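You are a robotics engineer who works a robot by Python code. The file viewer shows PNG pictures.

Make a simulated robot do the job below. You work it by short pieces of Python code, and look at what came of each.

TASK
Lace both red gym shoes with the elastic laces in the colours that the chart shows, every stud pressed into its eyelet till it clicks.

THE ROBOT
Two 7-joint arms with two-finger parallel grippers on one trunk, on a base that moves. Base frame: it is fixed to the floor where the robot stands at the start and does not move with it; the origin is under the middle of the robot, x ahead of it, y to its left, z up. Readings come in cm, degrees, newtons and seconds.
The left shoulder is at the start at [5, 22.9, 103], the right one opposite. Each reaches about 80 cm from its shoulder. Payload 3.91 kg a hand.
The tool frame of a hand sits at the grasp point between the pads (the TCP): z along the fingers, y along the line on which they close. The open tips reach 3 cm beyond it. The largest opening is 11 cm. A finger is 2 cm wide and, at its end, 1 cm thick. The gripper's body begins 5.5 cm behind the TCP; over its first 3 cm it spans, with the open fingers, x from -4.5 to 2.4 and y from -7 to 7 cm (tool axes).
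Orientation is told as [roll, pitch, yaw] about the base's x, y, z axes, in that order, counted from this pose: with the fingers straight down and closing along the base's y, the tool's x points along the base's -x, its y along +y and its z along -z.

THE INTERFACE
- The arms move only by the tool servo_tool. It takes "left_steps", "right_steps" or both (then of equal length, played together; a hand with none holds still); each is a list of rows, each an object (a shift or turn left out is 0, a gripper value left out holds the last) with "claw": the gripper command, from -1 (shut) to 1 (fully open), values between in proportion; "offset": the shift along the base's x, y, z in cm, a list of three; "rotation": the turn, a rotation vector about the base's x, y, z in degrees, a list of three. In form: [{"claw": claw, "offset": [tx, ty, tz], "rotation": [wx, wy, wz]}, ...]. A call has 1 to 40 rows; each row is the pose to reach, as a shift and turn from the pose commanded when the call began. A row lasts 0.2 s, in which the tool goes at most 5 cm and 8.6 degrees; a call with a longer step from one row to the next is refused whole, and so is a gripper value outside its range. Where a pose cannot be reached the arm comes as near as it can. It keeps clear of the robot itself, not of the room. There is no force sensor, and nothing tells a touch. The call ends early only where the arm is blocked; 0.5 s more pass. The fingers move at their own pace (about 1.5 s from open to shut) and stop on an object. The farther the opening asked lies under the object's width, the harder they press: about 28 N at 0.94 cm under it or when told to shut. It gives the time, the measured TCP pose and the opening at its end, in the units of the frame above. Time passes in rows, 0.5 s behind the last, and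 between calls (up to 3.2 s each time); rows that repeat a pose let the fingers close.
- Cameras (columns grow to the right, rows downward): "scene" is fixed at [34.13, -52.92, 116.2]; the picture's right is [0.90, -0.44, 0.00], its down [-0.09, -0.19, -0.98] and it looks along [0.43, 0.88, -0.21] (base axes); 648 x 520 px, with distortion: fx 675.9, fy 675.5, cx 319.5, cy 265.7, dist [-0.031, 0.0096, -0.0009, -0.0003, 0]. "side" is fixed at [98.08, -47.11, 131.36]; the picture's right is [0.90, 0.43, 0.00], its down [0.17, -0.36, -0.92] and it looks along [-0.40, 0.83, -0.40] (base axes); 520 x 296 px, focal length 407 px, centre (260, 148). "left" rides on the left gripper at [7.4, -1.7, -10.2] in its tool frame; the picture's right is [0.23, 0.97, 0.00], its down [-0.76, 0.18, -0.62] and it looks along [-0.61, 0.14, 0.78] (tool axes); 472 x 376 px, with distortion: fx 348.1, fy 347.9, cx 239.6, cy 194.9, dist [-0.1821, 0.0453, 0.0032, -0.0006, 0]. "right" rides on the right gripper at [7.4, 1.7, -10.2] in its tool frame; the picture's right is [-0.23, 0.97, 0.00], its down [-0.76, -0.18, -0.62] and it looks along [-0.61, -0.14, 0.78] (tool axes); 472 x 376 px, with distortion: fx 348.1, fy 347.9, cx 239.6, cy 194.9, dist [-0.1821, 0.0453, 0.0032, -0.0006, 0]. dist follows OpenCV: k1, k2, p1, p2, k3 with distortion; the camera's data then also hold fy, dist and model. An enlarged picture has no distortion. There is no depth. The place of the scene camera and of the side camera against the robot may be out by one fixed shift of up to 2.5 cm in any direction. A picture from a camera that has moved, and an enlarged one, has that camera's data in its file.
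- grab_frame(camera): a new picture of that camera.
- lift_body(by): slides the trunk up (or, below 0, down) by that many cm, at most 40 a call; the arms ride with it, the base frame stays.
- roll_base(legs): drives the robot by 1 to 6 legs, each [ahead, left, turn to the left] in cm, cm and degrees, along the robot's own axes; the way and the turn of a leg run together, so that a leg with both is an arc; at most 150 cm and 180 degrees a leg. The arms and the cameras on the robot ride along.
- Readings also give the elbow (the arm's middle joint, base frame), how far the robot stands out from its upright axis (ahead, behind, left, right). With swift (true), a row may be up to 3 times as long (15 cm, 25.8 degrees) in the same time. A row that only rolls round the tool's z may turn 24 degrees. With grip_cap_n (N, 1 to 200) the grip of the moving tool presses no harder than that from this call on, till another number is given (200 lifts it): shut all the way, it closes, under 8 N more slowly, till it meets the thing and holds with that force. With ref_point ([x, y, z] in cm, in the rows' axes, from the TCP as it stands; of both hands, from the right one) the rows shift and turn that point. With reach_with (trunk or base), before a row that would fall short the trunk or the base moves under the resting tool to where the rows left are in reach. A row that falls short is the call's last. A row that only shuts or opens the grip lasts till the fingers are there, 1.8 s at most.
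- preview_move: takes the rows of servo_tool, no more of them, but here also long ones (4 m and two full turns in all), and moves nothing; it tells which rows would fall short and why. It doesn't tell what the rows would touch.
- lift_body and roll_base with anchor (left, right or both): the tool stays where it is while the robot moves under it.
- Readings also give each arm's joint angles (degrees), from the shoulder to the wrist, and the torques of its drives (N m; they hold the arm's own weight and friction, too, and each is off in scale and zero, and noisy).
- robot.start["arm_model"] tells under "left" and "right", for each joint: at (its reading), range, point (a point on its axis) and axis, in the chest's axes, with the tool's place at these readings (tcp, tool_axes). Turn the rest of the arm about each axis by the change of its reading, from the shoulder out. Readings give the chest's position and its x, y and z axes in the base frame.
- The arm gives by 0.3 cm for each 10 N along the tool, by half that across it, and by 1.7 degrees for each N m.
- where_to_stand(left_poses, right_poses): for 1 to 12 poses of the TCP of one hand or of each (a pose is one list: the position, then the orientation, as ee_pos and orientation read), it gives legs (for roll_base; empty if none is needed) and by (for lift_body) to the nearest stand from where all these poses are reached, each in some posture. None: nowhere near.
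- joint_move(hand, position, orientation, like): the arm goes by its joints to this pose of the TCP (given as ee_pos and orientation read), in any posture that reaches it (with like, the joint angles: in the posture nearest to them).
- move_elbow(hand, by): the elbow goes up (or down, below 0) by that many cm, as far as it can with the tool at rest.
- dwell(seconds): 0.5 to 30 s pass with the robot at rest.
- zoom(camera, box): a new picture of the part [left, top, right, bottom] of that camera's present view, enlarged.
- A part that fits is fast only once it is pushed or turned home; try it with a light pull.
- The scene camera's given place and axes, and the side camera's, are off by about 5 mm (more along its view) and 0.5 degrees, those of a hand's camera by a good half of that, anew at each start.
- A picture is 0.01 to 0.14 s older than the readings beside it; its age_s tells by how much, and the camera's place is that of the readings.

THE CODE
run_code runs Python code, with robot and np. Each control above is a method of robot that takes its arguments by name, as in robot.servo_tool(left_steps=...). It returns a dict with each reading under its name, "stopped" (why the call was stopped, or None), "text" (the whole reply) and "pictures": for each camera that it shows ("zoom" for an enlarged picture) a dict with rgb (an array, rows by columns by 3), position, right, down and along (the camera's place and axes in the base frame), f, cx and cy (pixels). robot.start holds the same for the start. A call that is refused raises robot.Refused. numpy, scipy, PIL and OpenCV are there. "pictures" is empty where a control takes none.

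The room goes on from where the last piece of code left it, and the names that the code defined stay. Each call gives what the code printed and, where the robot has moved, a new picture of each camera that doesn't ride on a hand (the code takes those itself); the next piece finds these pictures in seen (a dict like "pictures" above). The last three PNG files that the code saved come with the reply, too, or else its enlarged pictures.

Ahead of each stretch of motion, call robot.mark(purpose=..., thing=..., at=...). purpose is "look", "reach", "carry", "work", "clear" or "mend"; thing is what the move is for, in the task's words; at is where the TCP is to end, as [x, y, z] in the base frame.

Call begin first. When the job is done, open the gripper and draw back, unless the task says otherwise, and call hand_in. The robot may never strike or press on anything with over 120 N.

Request:
begin()

```text
The code runs in /workdir/runs/start0.
time: 0.0
left_ee_pos: [32.25, 26.35, 108.35]
left_orientation: [0.0, 0.0, 0.0]
left_opening: 11.01
left_joint angles: [-9.0, 130.0, 40.1, 113.7, -43.0, 94.7, -136.4]
left_joint torques: [6.38, 6.0, 3.92, -3.76, 0.06, -0.01, -0.07]
left_elbow: [9.91, 45.74, 123.54]
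right_ee_pos: [35.21, -1.34, 109.2]
right_orientation: [0.0, 0.0, 0.0]
right_opening: 11.01
right_joint angles: [112.1, 13.6, -68.2, 93.2, -64.8, 113.9, -90.8]
right_joint torques: [10.47, 0.88, 5.55, -2.84, 0.25, -0.08, 0.07]
right_elbow: [32.81, -28.36, 115.09]
trunk travel left (down, up): [-25.0, 25.3]
robot x, y, heading: [0.02, -0.23, -0.4]
stands out: [40.5, 29.5, 53.3, 34.7]
chest position: [0.01, 0.07, 102.89]
chest axes: [[1.0, 0.0, 0.0], [0.0, 1.0, 0.0], [0.0, 0.0, 1.0]]
at 0 s; pictures: scene, side
```

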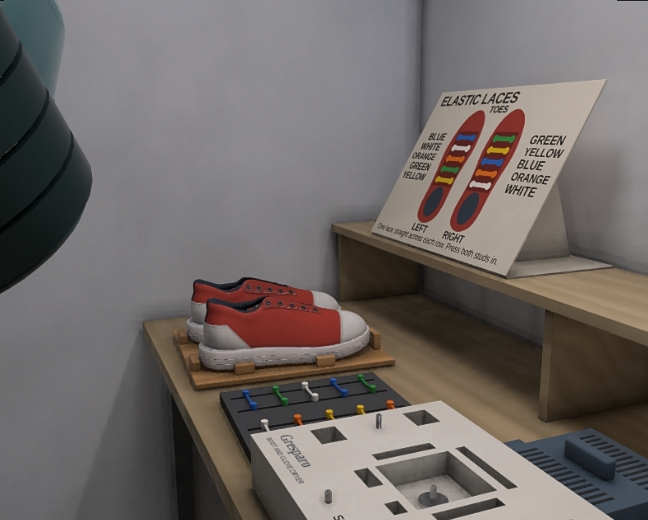

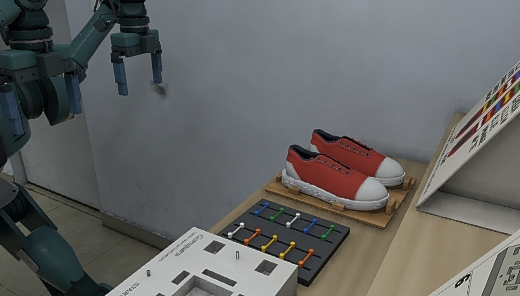

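```python
from PIL import Image
import cv2, json
print(robot.start.keys())
print(json.dumps(robot.start['arm_model']))
def save(p,name):
    Image.fromarray(p['rgb']).save(name)
def zm(cam,box,name):
    r=robot.zoom(camera=cam,box=box)
    p=r['pictures']['zoom']; save(p,name); print(name,{k:v for k,v in p.items() if k!='rgb'},p['rgb'].shape)
    return p
z_chart=zm('scene',[360,70,620,280],'chart.png')
z_shoe=zm('scene',[170,250,400,400],'shoe.png')
z_tray=zm('scene',[210,355,420,455],'tray.png')
```

```text
dict_keys(['stopped', 'text', 'time', 'left_ee_pos', 'left_orientation', 'left_opening', 'left_joint angles', 'left_joint torques', 'left_elbow', 'right_ee_pos', 'right_orientation', 'right_opening', 'right_joint angles', 'right_joint torques', 'right_elbow', 'trunk travel left (down, up)', 'robot x, y, heading', 'stands out', 'chest position', 'chest axes', 'pictures', 'arm_model'])
{"left": {"at": [-9.04, 129.96, 40.13, 113.69, -43.03, 94.7, -136.41], "range": [[-66.0, 170.0], [-23.0, 147.0], [-147.0, 147.0], [2.0, 144.0], [-164.0, 164.0], [-115.0, 115.0], [-172.0, 172.0]], "point": [[5.0, 16.46, 0.0], [5.0, 22.9, 0.0], [5.94, 30.03, 5.9], [9.79, 45.83, 20.4], [17.58, 40.31, 22.64], [32.31, 26.29, 24.31], [32.31, 26.29, 18.81]], "axis": [[0.0, -1.0, 0.0], [0.9876, 0.0, -0.1571], [-0.1009, -0.7665, -0.6343], [0.5445, 0.4911, -0.68], [-0.722, 0.6871, -0.0819], [0.6894, 0.7244, 0.0001], [0.0, 0.0, 1.0]], "slides": [false, false, false, false, false, false, false], "tcp": [32.31, 26.29, 5.31], "tool_axes": [[-1.0, -0.0001, 0.0], [-0.0001, 1.0, 0.0], [0.0, 0.0, -1.0]]}, "right": {"at": [112.14, 13.62, -68.18, 93.16, -64.81, 113.91, -90.76], "range": [[-66.0, 170.0], [-23.0, 147.0], [-147.0, 147.0], [2.0, 144.0], [-164.0, 164.0], [-115.0, 115.0], [-172.0, 172.0]], "point":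 [[5.0, -16.46, 0.0], [5.0, -22.9, 0.0], [13.37, -25.09, 3.41], [33.03, -28.4, 12.21], [34.96, -20.0, 16.88], [35.22, -1.35, 25.16], [35.22, -1.35, 19.66]], "axis": [[0.0, -1.0, 0.0], [0.3769, 0.0, -0.9263], [0.9002, -0.2356, 0.3663], [-0.431, -0.3612, 0.8269], [0.0128, 0.9139, 0.4058], [-0.9999, 0.0141, -0.0002], [0.0002, 0.0006, -1.0]], "slides": [false, false, false, false, false, false, false], "tcp": [35.22, -1.34, 6.16], "tool_axes": [[-1.0, 0.0008, -0.0002], [0.0008, 1.0, 0.0006], [0.0002, 0.0006, -1.0]]}}
chart.png {'position': array([ 34.13, -52.92, 116.2 ]), 'right': array([ 0.8973, -0.4414,  0.    ]), 'down': array([-0.0938, -0.1907, -0.9772]), 'along': array([ 0.4314,  0.8768, -0.2125]), 'f': 1659.1, 'cx': -97.5, 'cy': 484.1, 'age_s': 0.045} (520, 648, 3)
shoe.png {'position': array([ 34.13, -52.92, 116.2 ]), 'right': array([ 0.8973, -0.4414,  0.    ]), 'down': array([-0.0938, -0.1907, -0.9772]), 'along': array([ 0.4314,  0.8768, -0.2125]), 'f': 1899.6, 'cx': 421.1, 'cy': 92.4, 'age_s': 0.045} (520, 648, 3)
tray.png {'position': array([ 34.13, -52.92, 116.2 ]), 'right': array([ 0.8973, -0.4414,  0.    ]), 'down': array([-0.0938, -0.1907, -0.9772]), 'along': array([ 0.4314,  0.8768, -0.2125]), 'f': 2077.8, 'cx': 337.8, 'cy': -170.1, 'age_s': 0.045} (520, 648, 3)
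at 0 s; pictures: chart.png, shoe.png, tray.png
```

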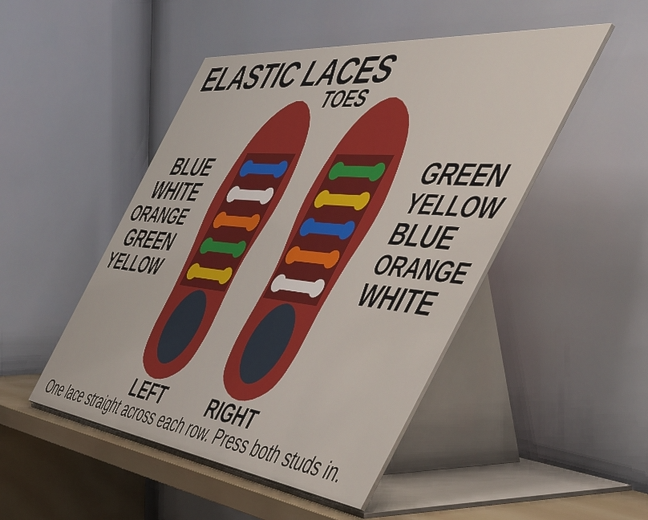

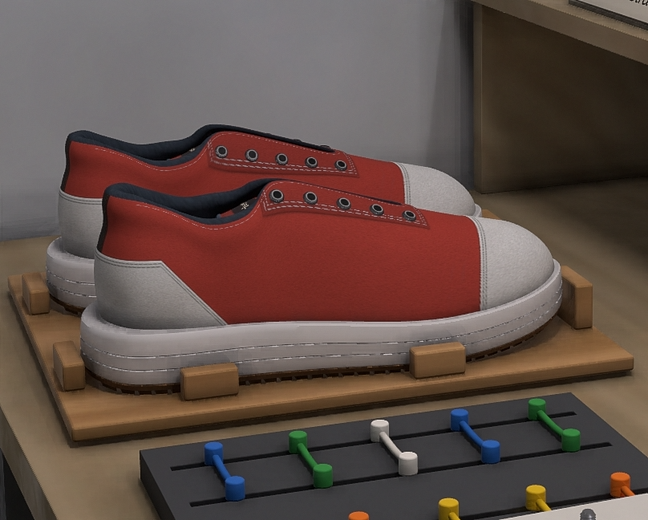

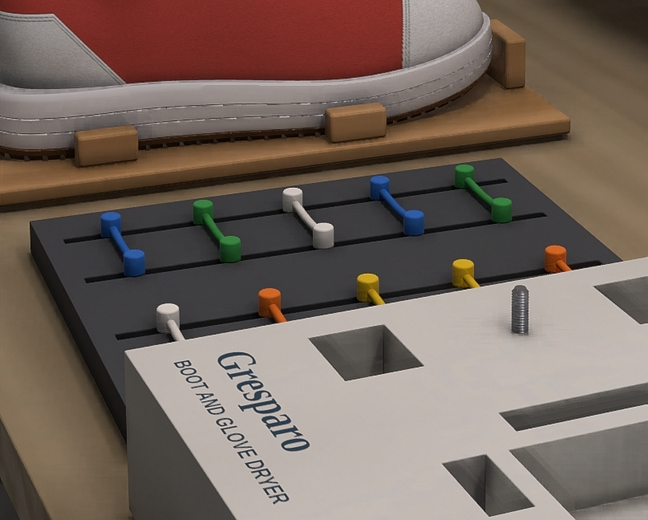

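```python
z_side=zm('side',[200,115,420,296],'side1.png')
z_st=zm('scene',[230,365,338,425],'stud.png')
z_ey=zm('scene',[225,265,333,335],'eye.png')
```

```text
side1.png {'position': array([ 98.08, -47.11, 131.36]), 'right': array([0.9006, 0.4347, 0.    ]), 'down': array([ 0.1719, -0.3561, -0.9185]), 'along': array([-0.3993,  0.8272, -0.3954]), 'f': 665.0, 'cx': 178.2, 'cy': 54.0, 'age_s': 0.056} (296, 520, 3)
stud.png {'position': array([ 34.13, -52.92, 116.2 ]), 'right': array([ 0.8973, -0.4414,  0.    ]), 'down': array([-0.0938, -0.1907, -0.9772]), 'along': array([ 0.4314,  0.8768, -0.2125]), 'f': 4045.9, 'cx': 536.9, 'cy': -516.3, 'age_s': 0.045} (520, 648, 3)
eye.png {'position': array([ 34.13, -52.92, 116.2 ]), 'right': array([ 0.8973, -0.4414,  0.    ]), 'down': array([-0.0938, -0.1907, -0.9772]), 'along': array([ 0.4314,  0.8768, -0.2125]), 'f': 4052.2, 'cx': 567.1, 'cy': 53.6, 'age_s': 0.045} (520, 648, 3)
at 0 s; pictures: side1.png, stud.png, eye.png
```

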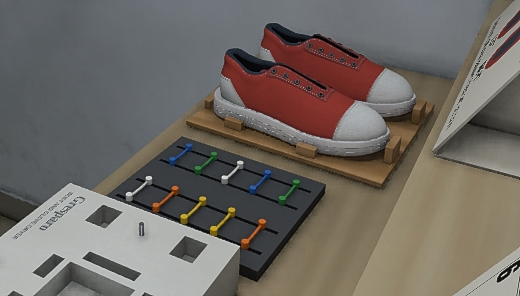

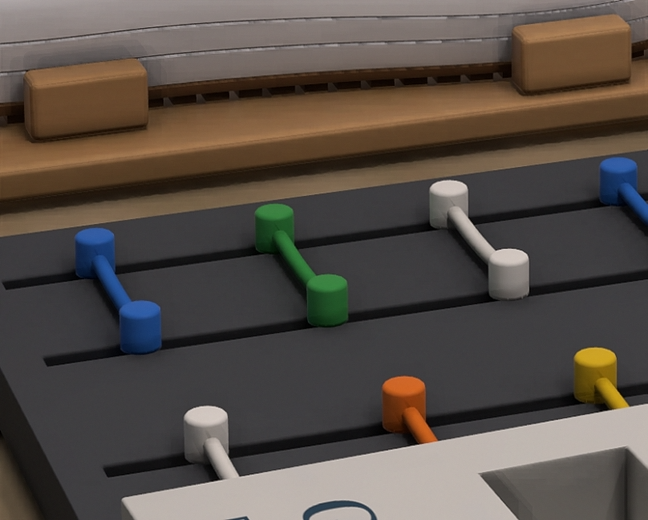

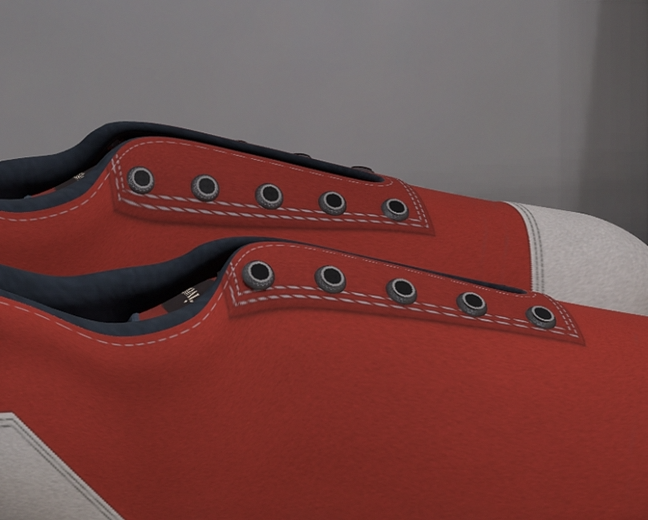

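```python
def gf(cam,name=None):
    r=robot.grab_frame(camera=cam)
    p=r['pictures'][cam]
    if name: save(p,name)
    print(cam,{k:v for k,v in p.items() if k!='rgb'})
    return p
pl=gf('left','l.png'); pr=gf('right','r.png')
z_side2=zm('side',[300,120,387,190],'side2.png')
print({k:v for k,v in robot.start['pictures']['side'].items() if k!='rgb'})
print({k:v for k,v in robot.start['pictures']['scene'].items() if k!='rgb'})
```

```text
left {'position': array([ 24.91,  24.61, 118.52]), 'right': array([-2.270e-01,  9.739e-01,  5.000e-04]), 'down': array([0.7613, 0.1771, 0.6237]), 'along': array([ 0.6074,  0.1421, -0.7816]), 'f': 348.1, 'cx': 239.6, 'cy': 194.9, 'fy': 347.9, 'dist': array([-0.1821,  0.0453,  0.0032, -0.0006,  0.    ]), 'model': 'radial', 'age_s': 0.019}
right {'position': array([ 27.76,   0.38, 119.49]), 'right': array([0.2281, 0.9737, 0.0019]), 'down': array([ 0.7613, -0.1796,  0.623 ]), 'along': array([ 0.6069, -0.1407, -0.7822]), 'f': 348.1, 'cx': 239.6, 'cy': 194.9, 'fy': 347.9, 'dist': array([-0.1821,  0.0453,  0.0032, -0.0006,  0.    ]), 'model': 'radial', 'age_s': 0.044}
side2.png {'position': array([ 98.08, -47.11, 131.36]), 'right': array([0.9006, 0.4347, 0.    ]), 'down': array([ 0.1719, -0.3561, -0.9185]), 'along': array([-0.3993,  0.8272, -0.3954]), 'f': 1719.4, 'cx': -93.1, 'cy': 118.4, 'age_s': 0.056} (296, 520, 3)
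{'position': array([ 98.08, -47.11, 131.36]), 'right': array([0.9006, 0.4347, 0.    ]), 'down': array([ 0.1719, -0.3561, -0.9185]), 'along': array([-0.3993,  0.8272, -0.3954]), 'f': 406.6, 'cx': 260.0, 'cy': 148.0, 'age_s': 0.056}
{'position': array([ 34.13, -52.92, 116.2 ]), 'right': array([ 0.8973, -0.4414,  0.    ]), 'down': array([-0.0938, -0.1907, -0.9772]), 'along': array([ 0.4314,  0.8768, -0.2125]), 'f': 675.9, 'cx': 319.5, 'cy': 265.7, 'fy': 675.5, 'dist': array([-0.031 ,  0.0096, -0.0009, -0.0003,  0.    ]), 'model': 'radial', 'age_s': 0.045}
at 0 s; pictures: l.png, r.png, side2.png
```

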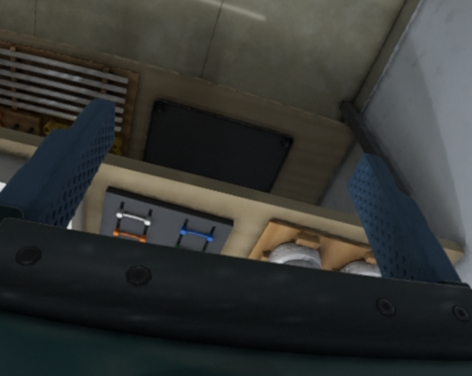

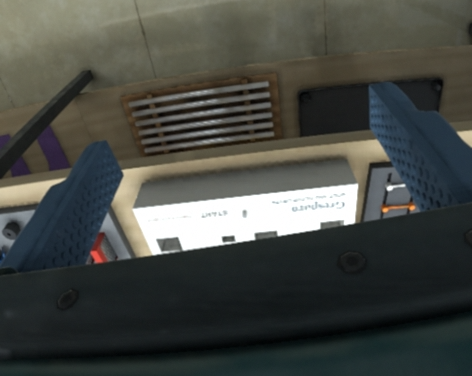

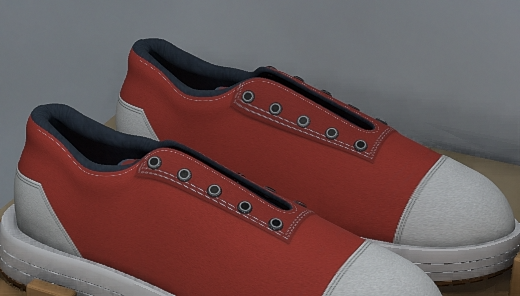

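```python
def ray(p,uv):
    u,v=uv
    f=p['f']; fy=p.get('fy',f)
    if 'dist' in p and p['dist'] is not None:
        K=np.array([[f,0,p['cx']],[0,fy,p['cy']],[0,0,1]])
        q=cv2.undistortPointsIter(np.array([[[u,v]]],float),K,np.array(p['dist'],float),None,None,(cv2.TERM_CRITERIA_COUNT,50,0))[0,0]
        x,y=q
    else:
        x=(u-p['cx'])/f; y=(v-p['cy'])/fy
    d=x*np.array(p['right'])+y*np.array(p['down'])+np.array(p['along'])
    return np.array(p['position'],float),d/np.linalg.norm(d)
def proj(p,X):
    X=np.atleast_2d(np.array(X,float))-np.array(p['position'])
    z=X@np.array(p['along']); x=X@np.array(p['right'])/z; y=X@np.array(p['down'])/z
    if 'dist' in p and p['dist'] is not None:
        k1,k2,p1,p2,k3=p['dist']; r2=x*x+y*y; rad=1+k1*r2+k2*r2*r2+k3*r2**3
        x,y=x*rad+2*p1*x*y+p2*(r2+2*x*x), y*rad+p1*(r2+2*y*y)+2*p2*x*y
    return np.stack([x*p['f']+p['cx'],y*p.get('fy',p['f'])+p['cy']],1)
def tri(obs):
    A=np.zeros((3,3)); b=np.zeros(3); rs=[]
    for p,uv in obs:
        o,d=ray(p,uv); M=np.eye(3)-np.outer(d,d); A+=M; b+=M@o; rs.append((o,d))
    X=np.linalg.solve(A,b)
    return X,[float(np.linalg.norm(np.cross(X-o,d))) for o,d in rs]
def onz(p,uv,z):
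    o,d=ray(p,uv); return o+d*(z-o[2])/d[2]
np.set_printoptions(precision=2,suppress=True,linewidth=160)
sc=[(259,273),(331,277),(402,289),(472,302),(542,315)]
sd=[(154,162),(184,175),(215,191),(245,207),(276,224)]
for a,b in zip(sc,sd): print('Rshoe R',tri([(z_ey,a),(z_side2,b)]))
sc=[(141,178),(205,186),(269,194),(333,201),(395,208)]
sd=[(248,96),(275,108),(303,121),(332,133),(361,145)]
for a,b in zip(sc,sd): print('Lshoe R',tri([(z_ey,a),(z_side2,b)]))
sc=[(111,217),(134,254),(203,205),(230,241),(292,193),(323,228),(379,181),(414,215),(464,169),(501,202),(168,310),(269,294),(368,279),(463,265),(555,251)]
sd=[(189,145),(173,159),(214,154),(198,168),(240,163),(225,178),(268,172),(252,188),(296,181),(282,197),(149,178),(175,188),(203,198),(232,210),(262,221)]
for a,b in zip(sc,sd): print('stud',tri([(z_tray,a),(z_side,b)]))
```

```text
Rshoe R (array([71.47, 41.34, 88.84]), [0.4339818143205029, 0.4339818143205112])
Rshoe R (array([73.38, 41.09, 88.53]), [0.40287828272864573, 0.4028782827286409])
Rshoe R (array([75.32, 40.91, 88.  ]), [0.38837526029428154, 0.3883752602942686])
Rshoe R (array([77.2 , 40.64, 87.49]), [0.3968489612691995, 0.39684896126917335])
Rshoe R (array([79.12, 40.36, 86.96]), [0.3901702540655736, 0.3901702540655865])
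Lshoe R (array([73.33, 55.16, 88.13]), [0.49484472856085365, 0.4948447285608187])
Lshoe R (array([75.2 , 54.9 , 87.73]), [0.48934818203870956, 0.4893481820387114])
Lshoe R (array([77.12, 54.66, 87.3 ]), [0.4613780243077679, 0.4613780243077746])
Lshoe R (array([79.06, 54.45, 86.92]), [0.46156603442078775, 0.4615660344207743])
Lshoe R (array([80.97, 54.26, 86.53]), [0.4625700128100826, 0.4625700128101203])
stud (array([63.07, 29.05, 80.32]), [0.44945434969211934, 0.44945434969212616])
stud (array([62.56, 24.78, 80.29]), [0.38598239377286164, 0.3859823937728686])
stud (array([67.26, 28.51, 80.27]), [0.4045578854347788, 0.4045578854347696])
stud (array([66.71, 24.15, 80.33]), [0.38913511211037655, 0.389135112110391])
stud (array([71.43, 27.98, 80.26]), [0.3771716638665364, 0.37717166386654843])
stud (array([70.92, 23.66, 80.28]), [0.3452861938778954, 0.345286193877885])
stud (array([75.67, 27.57, 80.24]), [0.3760866387212792, 0.3760866387212879])
stud (array([75.03, 22.92, 80.38]), [0.3309727663784098, 0.3309727663783914])
stud (array([79.8 , 26.92, 80.36]), [0.39953832305548254, 0.39953832305547243])
stud (array([79.24, 22.57, 80.42]), [0.3912243960870563, 0.3912243960870666])
stud (array([61.8 , 19.  , 80.36]), [0.40541502083318937, 0.4054150208331756])
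stud (array([65.96, 18.44, 80.39]), [0.3751107080423005, 0.3751107080422842])
stud (array([70.19, 17.96, 80.41]), [0.3963893467078547, 0.3963893467078489])
stud (array([74.39, 17.41, 80.35]), [0.32746490924292937, 0.32746490924292715])
stud (array([78.52, 16.85, 80.41]), [0.3449696021259293, 0.34496960212592004])
at 0 s; pictures: none, as the robot has not moved
```

```python
S=robot.start['pictures']['scene']; D=robot.start['pictures']['side']
print('board corner',tri([(z_shoe,(633,352)),(z_side,(382,181))]))
print('board corner2',tri([(z_shoe,(70,430)),(z_side,(187,119))]))
print('tray corner',tri([(z_tray,(502,158)),(z_side,(325,185))]))
print('tray corner',tri([(z_tray,(31,221)),(z_side,(183,137))]))
print('dryer corner',tri([(z_tray,(127,351)),(z_side,(69,184))]))
print('dryer corner',tri([(S,(441,401)),(z_side,(239,247))]))
print('screw top',tri([(z_tray,(521,287)),(z_side,(141,223))]))
print('chart corner',tri([(S,(372,232)),(D,(417,208))]))
print('chart corner top',tri([(S,(443,92)),(D,(495,110))]))
for z in (77,78):
    print('table corner',onz(S,(143,322),z), onz(S,(245,520),z),'back',onz(S,(421,292),z),onz(S,(341,300),z), onz(S,(541,421),z))
print('shelf corner', tri([(S,(332,225)),(D,(458,114))]))
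a=zm('side',[60,0,200,110],'hand.png')
b=zm('side',[380,40,520,240],'shelf.png')
c=zm('left',[90,170,250,260],'ltray.png')
```

```text
board corner (array([89.96, 33.69, 79.22]), [0.3950706606146389, 0.39507066061463014])
board corner2 (array([58.46, 38.25, 78.77]), [0.6183165588251472, 0.6183165588251532])
tray corner (array([83.23, 29.13, 79.47]), [0.32327683999306756, 0.3232768399930506])
tray corner (array([60.49, 32.47, 79.26]), [0.3950756918505536, 0.39507569185056635])
dryer corner (array([56.32,  8.62, 84.29]), [0.2943884724686245, 0.29438847246865446])
dryer corner (array([79.21,  6.86, 84.26]), [0.24137152490181757, 0.24137152490179853])
screw top (array([68.97,  3.93, 85.96]), [0.2678307803885456, 0.2678307803885347])
chart corner (array([92.29, 35.74, 92.53]), [7.716348621553215, 7.716348621553236])
chart corner top (array([102.78,  34.87, 114.71]), [6.618479725537277, 6.618479725537282])
table corner [59.28 77.18 77.  ] [54.09  4.52 77.  ] back [122.14  72.69  77.  ] [102.2   74.65  77.  ] [97.19  8.51 77.  ]
table corner [58.64 73.86 78.  ] [53.58  3.06 78.  ] back [119.89  69.49  78.  ] [100.46  71.4   78.  ] [95.58  6.95 78.  ]
shelf corner (array([101.07,  77.25,  93.87]), [0.4039114763317742, 0.403911476331785])
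hand.png {'position': array([ 98.08, -47.11, 131.36]), 'right': array([0.9 , 0.43, 0.  ]), 'down': array([ 0.17, -0.36, -0.92]), 'along': array([-0.4 ,  0.83, -0.4 ]), 'f': 1094.2, 'cx': 609.8, 'cy': 398.3, 'age_s': 0.056} (296, 520, 3)
shelf.png {'position': array([ 98.08, -47.11, 131.36]), 'right': array([0.9 , 0.43, 0.  ]), 'down': array([ 0.17, -0.36, -0.92]), 'along': array([-0.4 ,  0.83, -0.4 ]), 'f': 601.8, 'cx': 135.2, 'cy': 159.8, 'age_s': 0.056} (296, 520, 3)
ltray.png {'position': array([ 24.91,  24.61, 118.52]), 'right': array([-0.23,  0.97,  0.  ]), 'down': array([0.76, 0.18, 0.62]), 'along': array([ 0.61,  0.14, -0.78]), 'f': 989.4, 'cx': 442.2, 'cy': 129.1, 'age_s': 0.019} (376, 472, 3)
at 0 s; pictures: hand.png, shelf.png, ltray.png
```

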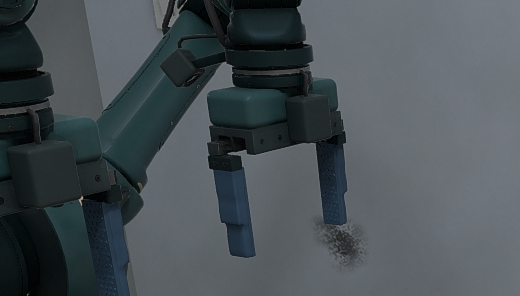

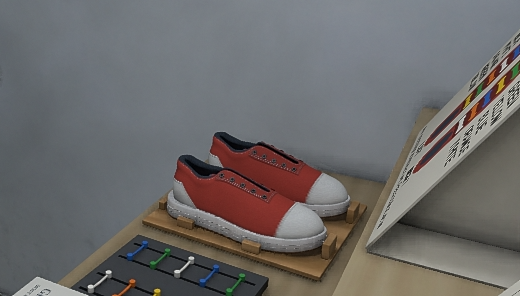

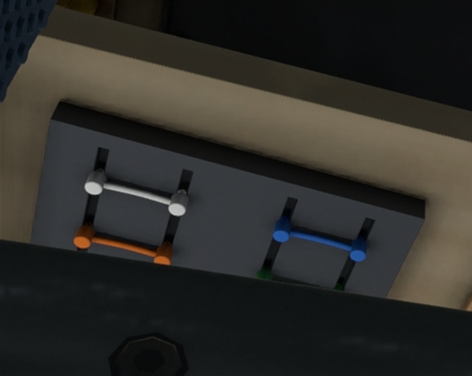

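```python
print(proj(a,[[32.25,26.35-6,105.35],[32.25,26.35+6,105.35]]))
for uv,X in [((281,234),(63.07,29.05,80.32)),((358,253),(63.07,29.05,80.32)),((93,188),0),((178,207),0),((82,240),0),((162,259),0)]:
    print(onz(c,uv,80.3),onz(c,uv,81.3))
e1=zm('scene',[255,280,315,328],'e1.png')
im=cv2.resize(z_ey['rgb'][240:345,230:570],None,fx=4,fy=4,interpolation=cv2.INTER_CUBIC); Image.fromarray(im).save('e1.png')
e2=zm('side',[315,130,402,180],'e2.png')
im=cv2.resize(e2['rgb'][30:270,30:350],None,fx=4,fy=4,interpolation=cv2.INTER_CUBIC); Image.fromarray(im).save('e2.png')
im=cv2.resize(z_st['rgb'][170:370,50:400],None,fx=4,fy=4,interpolation=cv2.INTER_CUBIC); Image.fromarray(im).save('e3.png')
```

```text
[[254.89 262.69]
 [345.12 230.14]]
[63.64 24.73 80.3 ] [62.63 24.72 81.3 ]
[64.14 29.03 80.3 ] [63.11 28.92 81.3 ]
[62.52 14.8  80.3 ] [61.54 15.06 81.3 ]
[62.89 19.18 80.3 ] [61.89 19.33 81.3 ]
[66.54 14.27 80.3 ] [65.45 14.54 81.3 ]
[67.05 18.58 80.3 ] [65.95 18.74 81.3 ]
e1.png {'position': array([ 34.13, -52.92, 116.2 ]), 'right': array([ 0.9 , -0.44,  0.  ]), 'down': array([-0.09, -0.19, -0.98]), 'along': array([ 0.43,  0.88, -0.21]), 'f': 7289.4, 'cx': 696.1, 'cy': -154.0, 'age_s': 0.045} (520, 648, 3)
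e2.png {'position': array([ 98.08, -47.11, 131.36]), 'right': array([0.9 , 0.43, 0.  ]), 'down': array([ 0.17, -0.36, -0.92]), 'along': array([-0.4 ,  0.83, -0.4 ]), 'f': 2407.2, 'cx': -323.1, 'cy': 106.6, 'age_s': 0.056} (296, 520, 3)
at 0 s; pictures: e1.png, e2.png, e3.png
```

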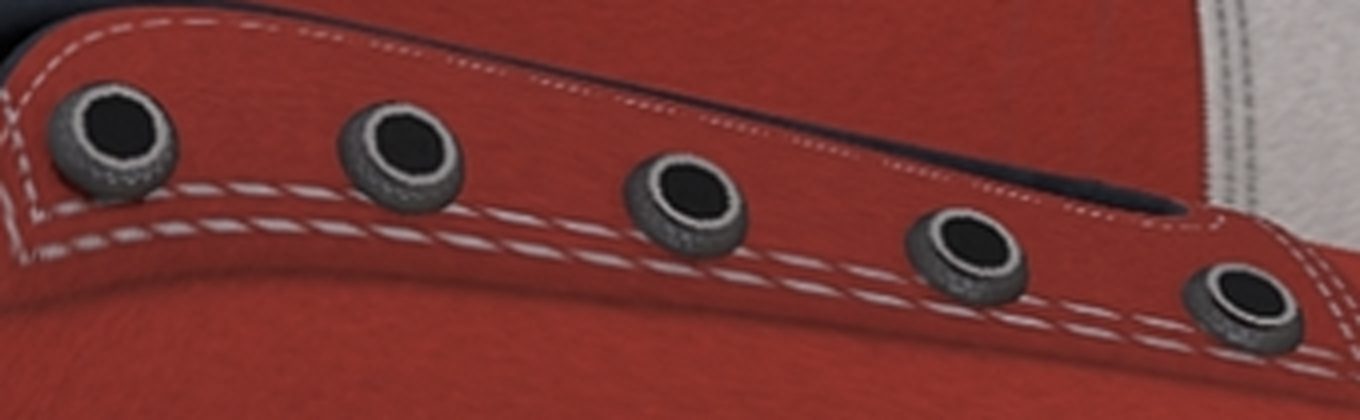

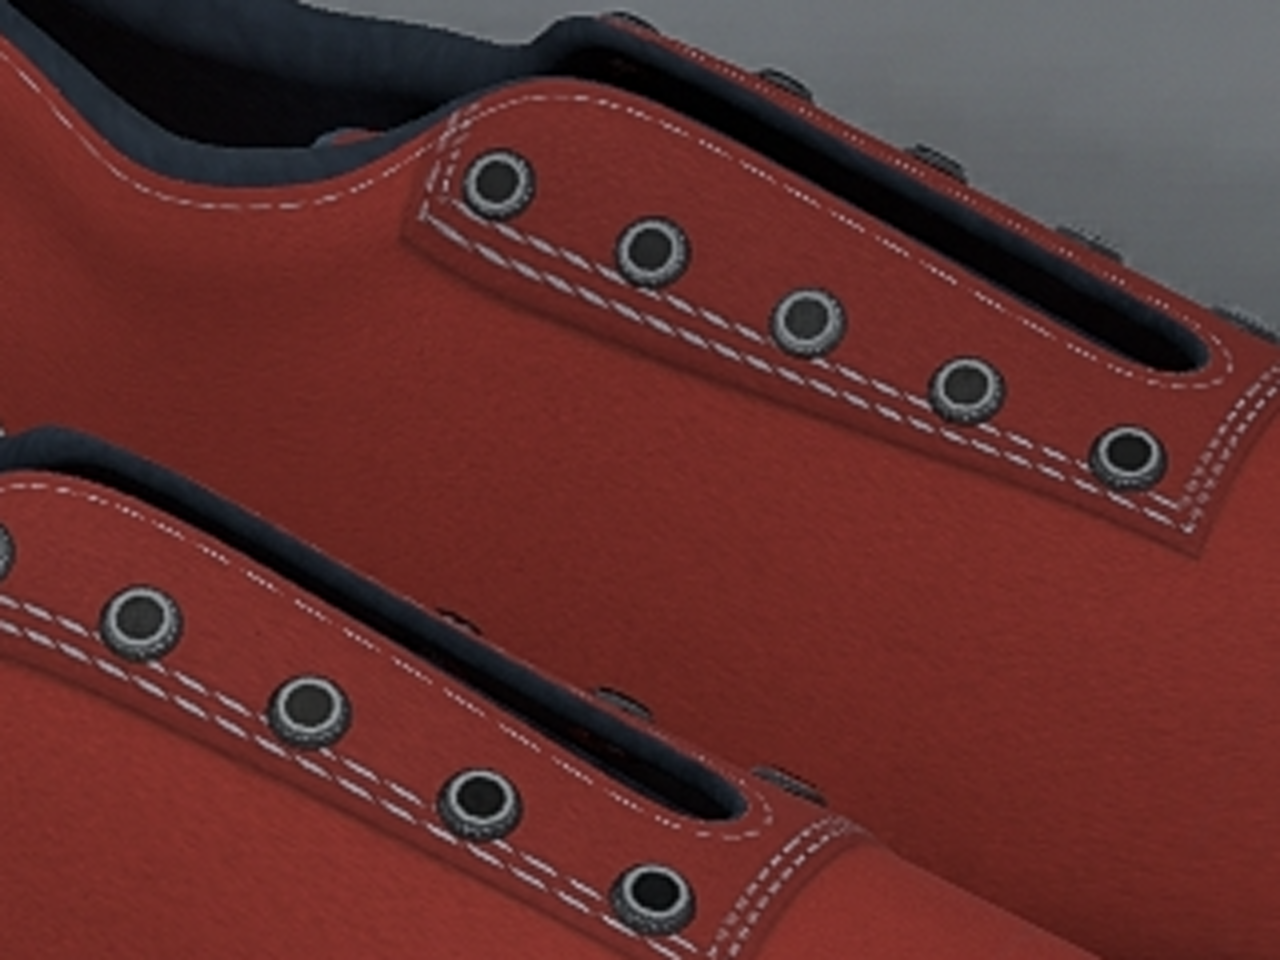

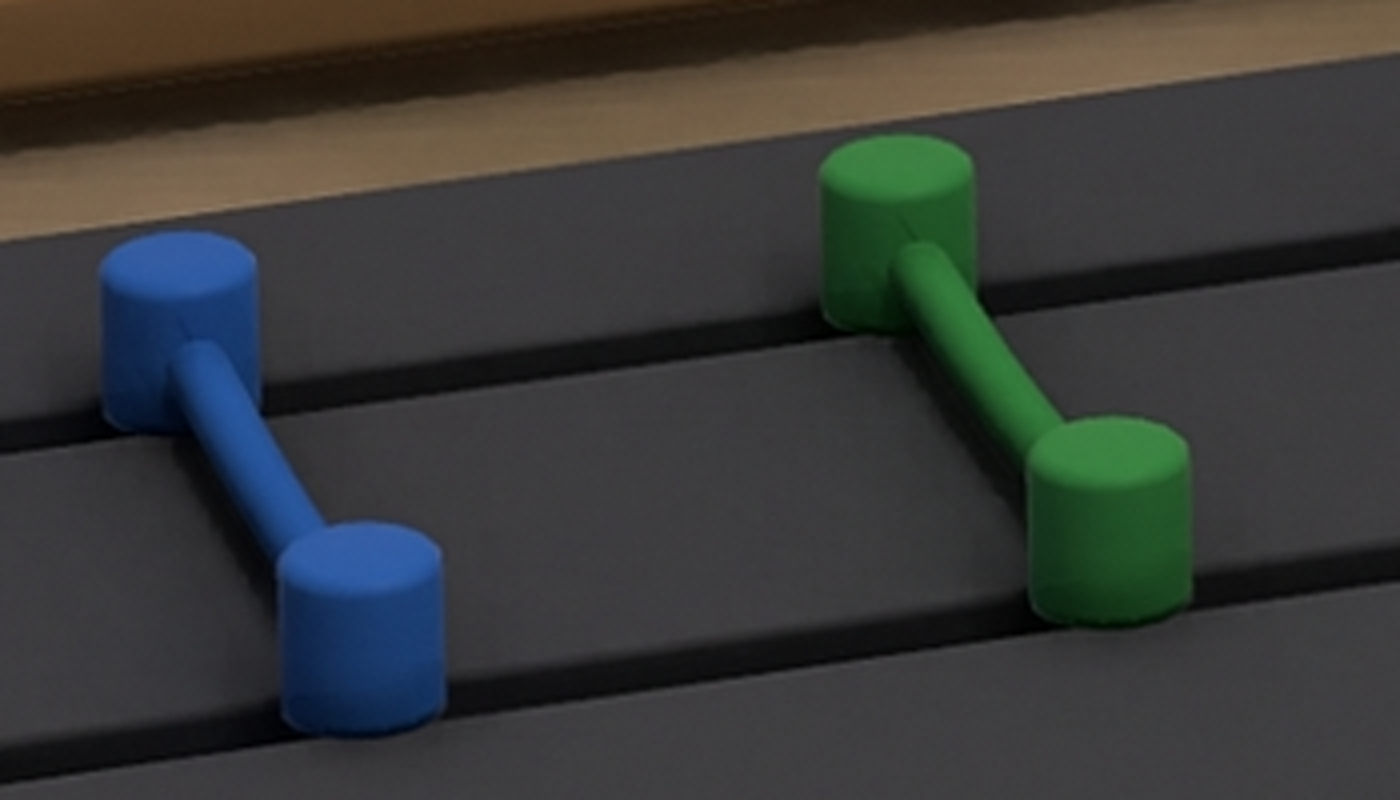

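```python
c1=zm('left',[105,190,184,253],'c1.png')
Image.fromarray(cv2.resize(c1['rgb'],None,fx=2.5,fy=2.5,interpolation=cv2.INTER_CUBIC)).save('c1.png')
c2=zm('side',[222,205,309,255],'c2.png')
Image.fromarray(cv2.resize(c2['rgb'],None,fx=2.5,fy=2.5,interpolation=cv2.INTER_CUBIC)).save('c2.png')
c3=zm('scene',[60,200,460,520],'c3.png')
Image.fromarray(cv2.resize(c3['rgb'],None,fx=2,fy=2,interpolation=cv2.INTER_CUBIC)).save('c3.png')
```

```text
c1.png {'position': array([ 24.91,  24.61, 118.52]), 'right': array([-0.23,  0.97,  0.  ]), 'down': array([0.76, 0.18, 0.62]), 'along': array([ 0.61,  0.14, -0.78]), 'f': 1977.8, 'cx': 789.0, 'cy': 33.1, 'age_s': 0.019} (376, 472, 3)
c2.png {'position': array([ 98.08, -47.11, 131.36]), 'right': array([0.9 , 0.43, 0.  ]), 'down': array([ 0.17, -0.36, -0.92]), 'along': array([-0.4 ,  0.83, -0.4 ]), 'f': 2407.2, 'cx': 227.4, 'cy': -337.4, 'age_s': 0.056} (296, 520, 3)
c3.png {'position': array([ 34.13, -52.92, 116.2 ]), 'right': array([ 0.9 , -0.44,  0.  ]), 'down': array([-0.09, -0.19, -0.98]), 'along': array([ 0.43,  0.88, -0.21]), 'f': 1086.2, 'cx': 420.6, 'cy': 106.3, 'age_s': 0.045} (520, 648, 3)
at 0 s; pictures: c1.png, c2.png, c3.png
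```

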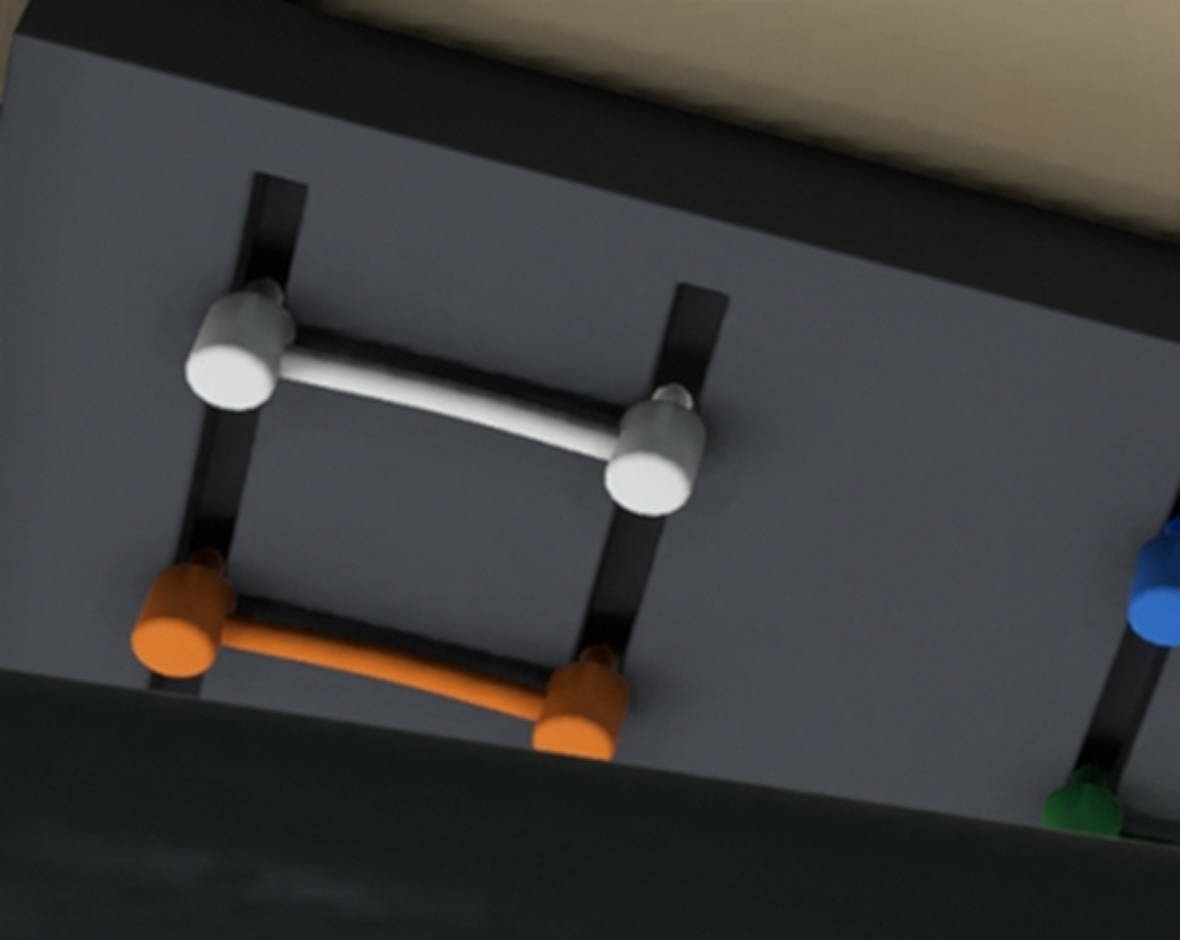

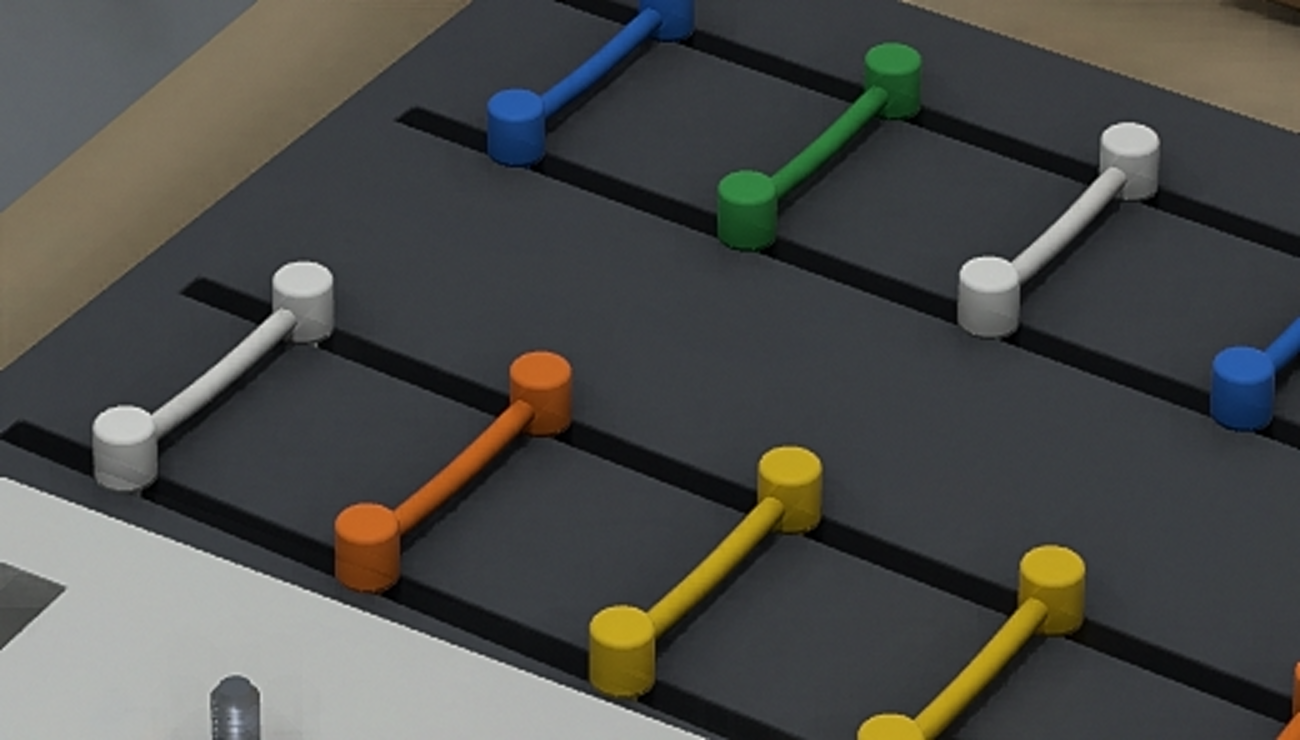

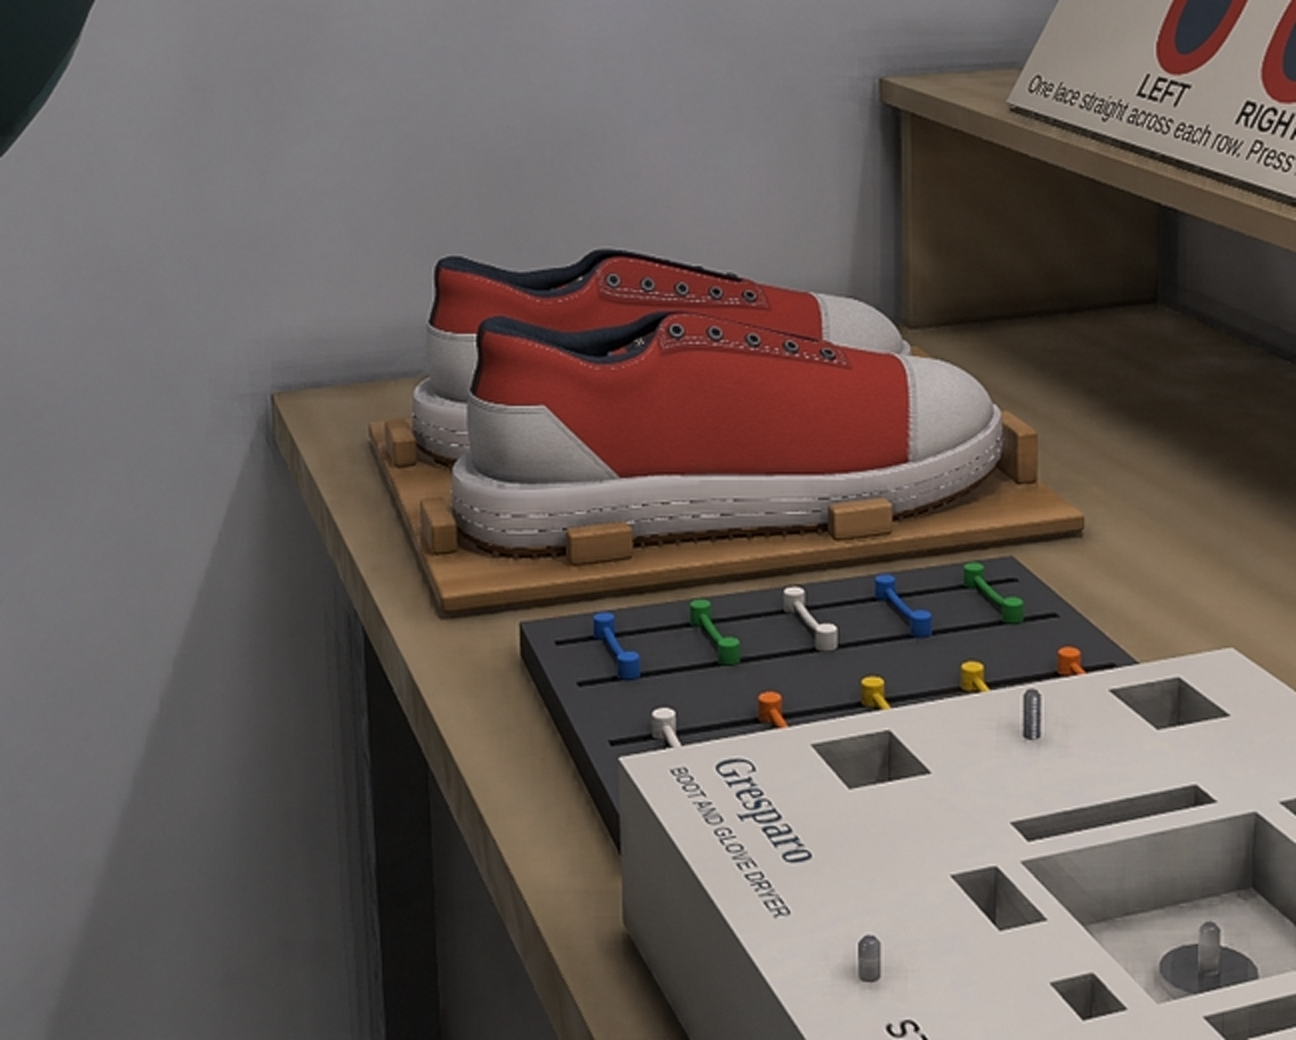

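```python
w=zm('left',[300,0,472,240],'w.png')
Image.fromarray(cv2.resize(w['rgb'],None,fx=2.5,fy=2.5,interpolation=cv2.INTER_CUBIC)).save('w.png')
w2=zm('side',[0,150,290,296],'w2.png')
Image.fromarray(cv2.resize(w2['rgb'],None,fx=2.5,fy=2.5,interpolation=cv2.INTER_CUBIC)).save('w2.png')
```

```text
w.png {'position': array([ 24.91,  24.61, 118.52]), 'right': array([-0.23,  0.97,  0.  ]), 'down': array([0.76, 0.18, 0.62]), 'along': array([ 0.61,  0.14, -0.78]), 'f': 470.2, 'cx': 78.3, 'cy': 310.4, 'age_s': 0.019} (376, 472, 3)
w2.png {'position': array([ 98.08, -47.11, 131.36]), 'right': array([0.9 , 0.43, 0.  ]), 'down': array([ 0.17, -0.36, -0.92]), 'along': array([-0.4 ,  0.83, -0.4 ]), 'f': 729.1, 'cx': 466.2, 'cy': 30.6, 'age_s': 0.056} (296, 520, 3)
at 0 s; pictures: w.png, w2.png
```

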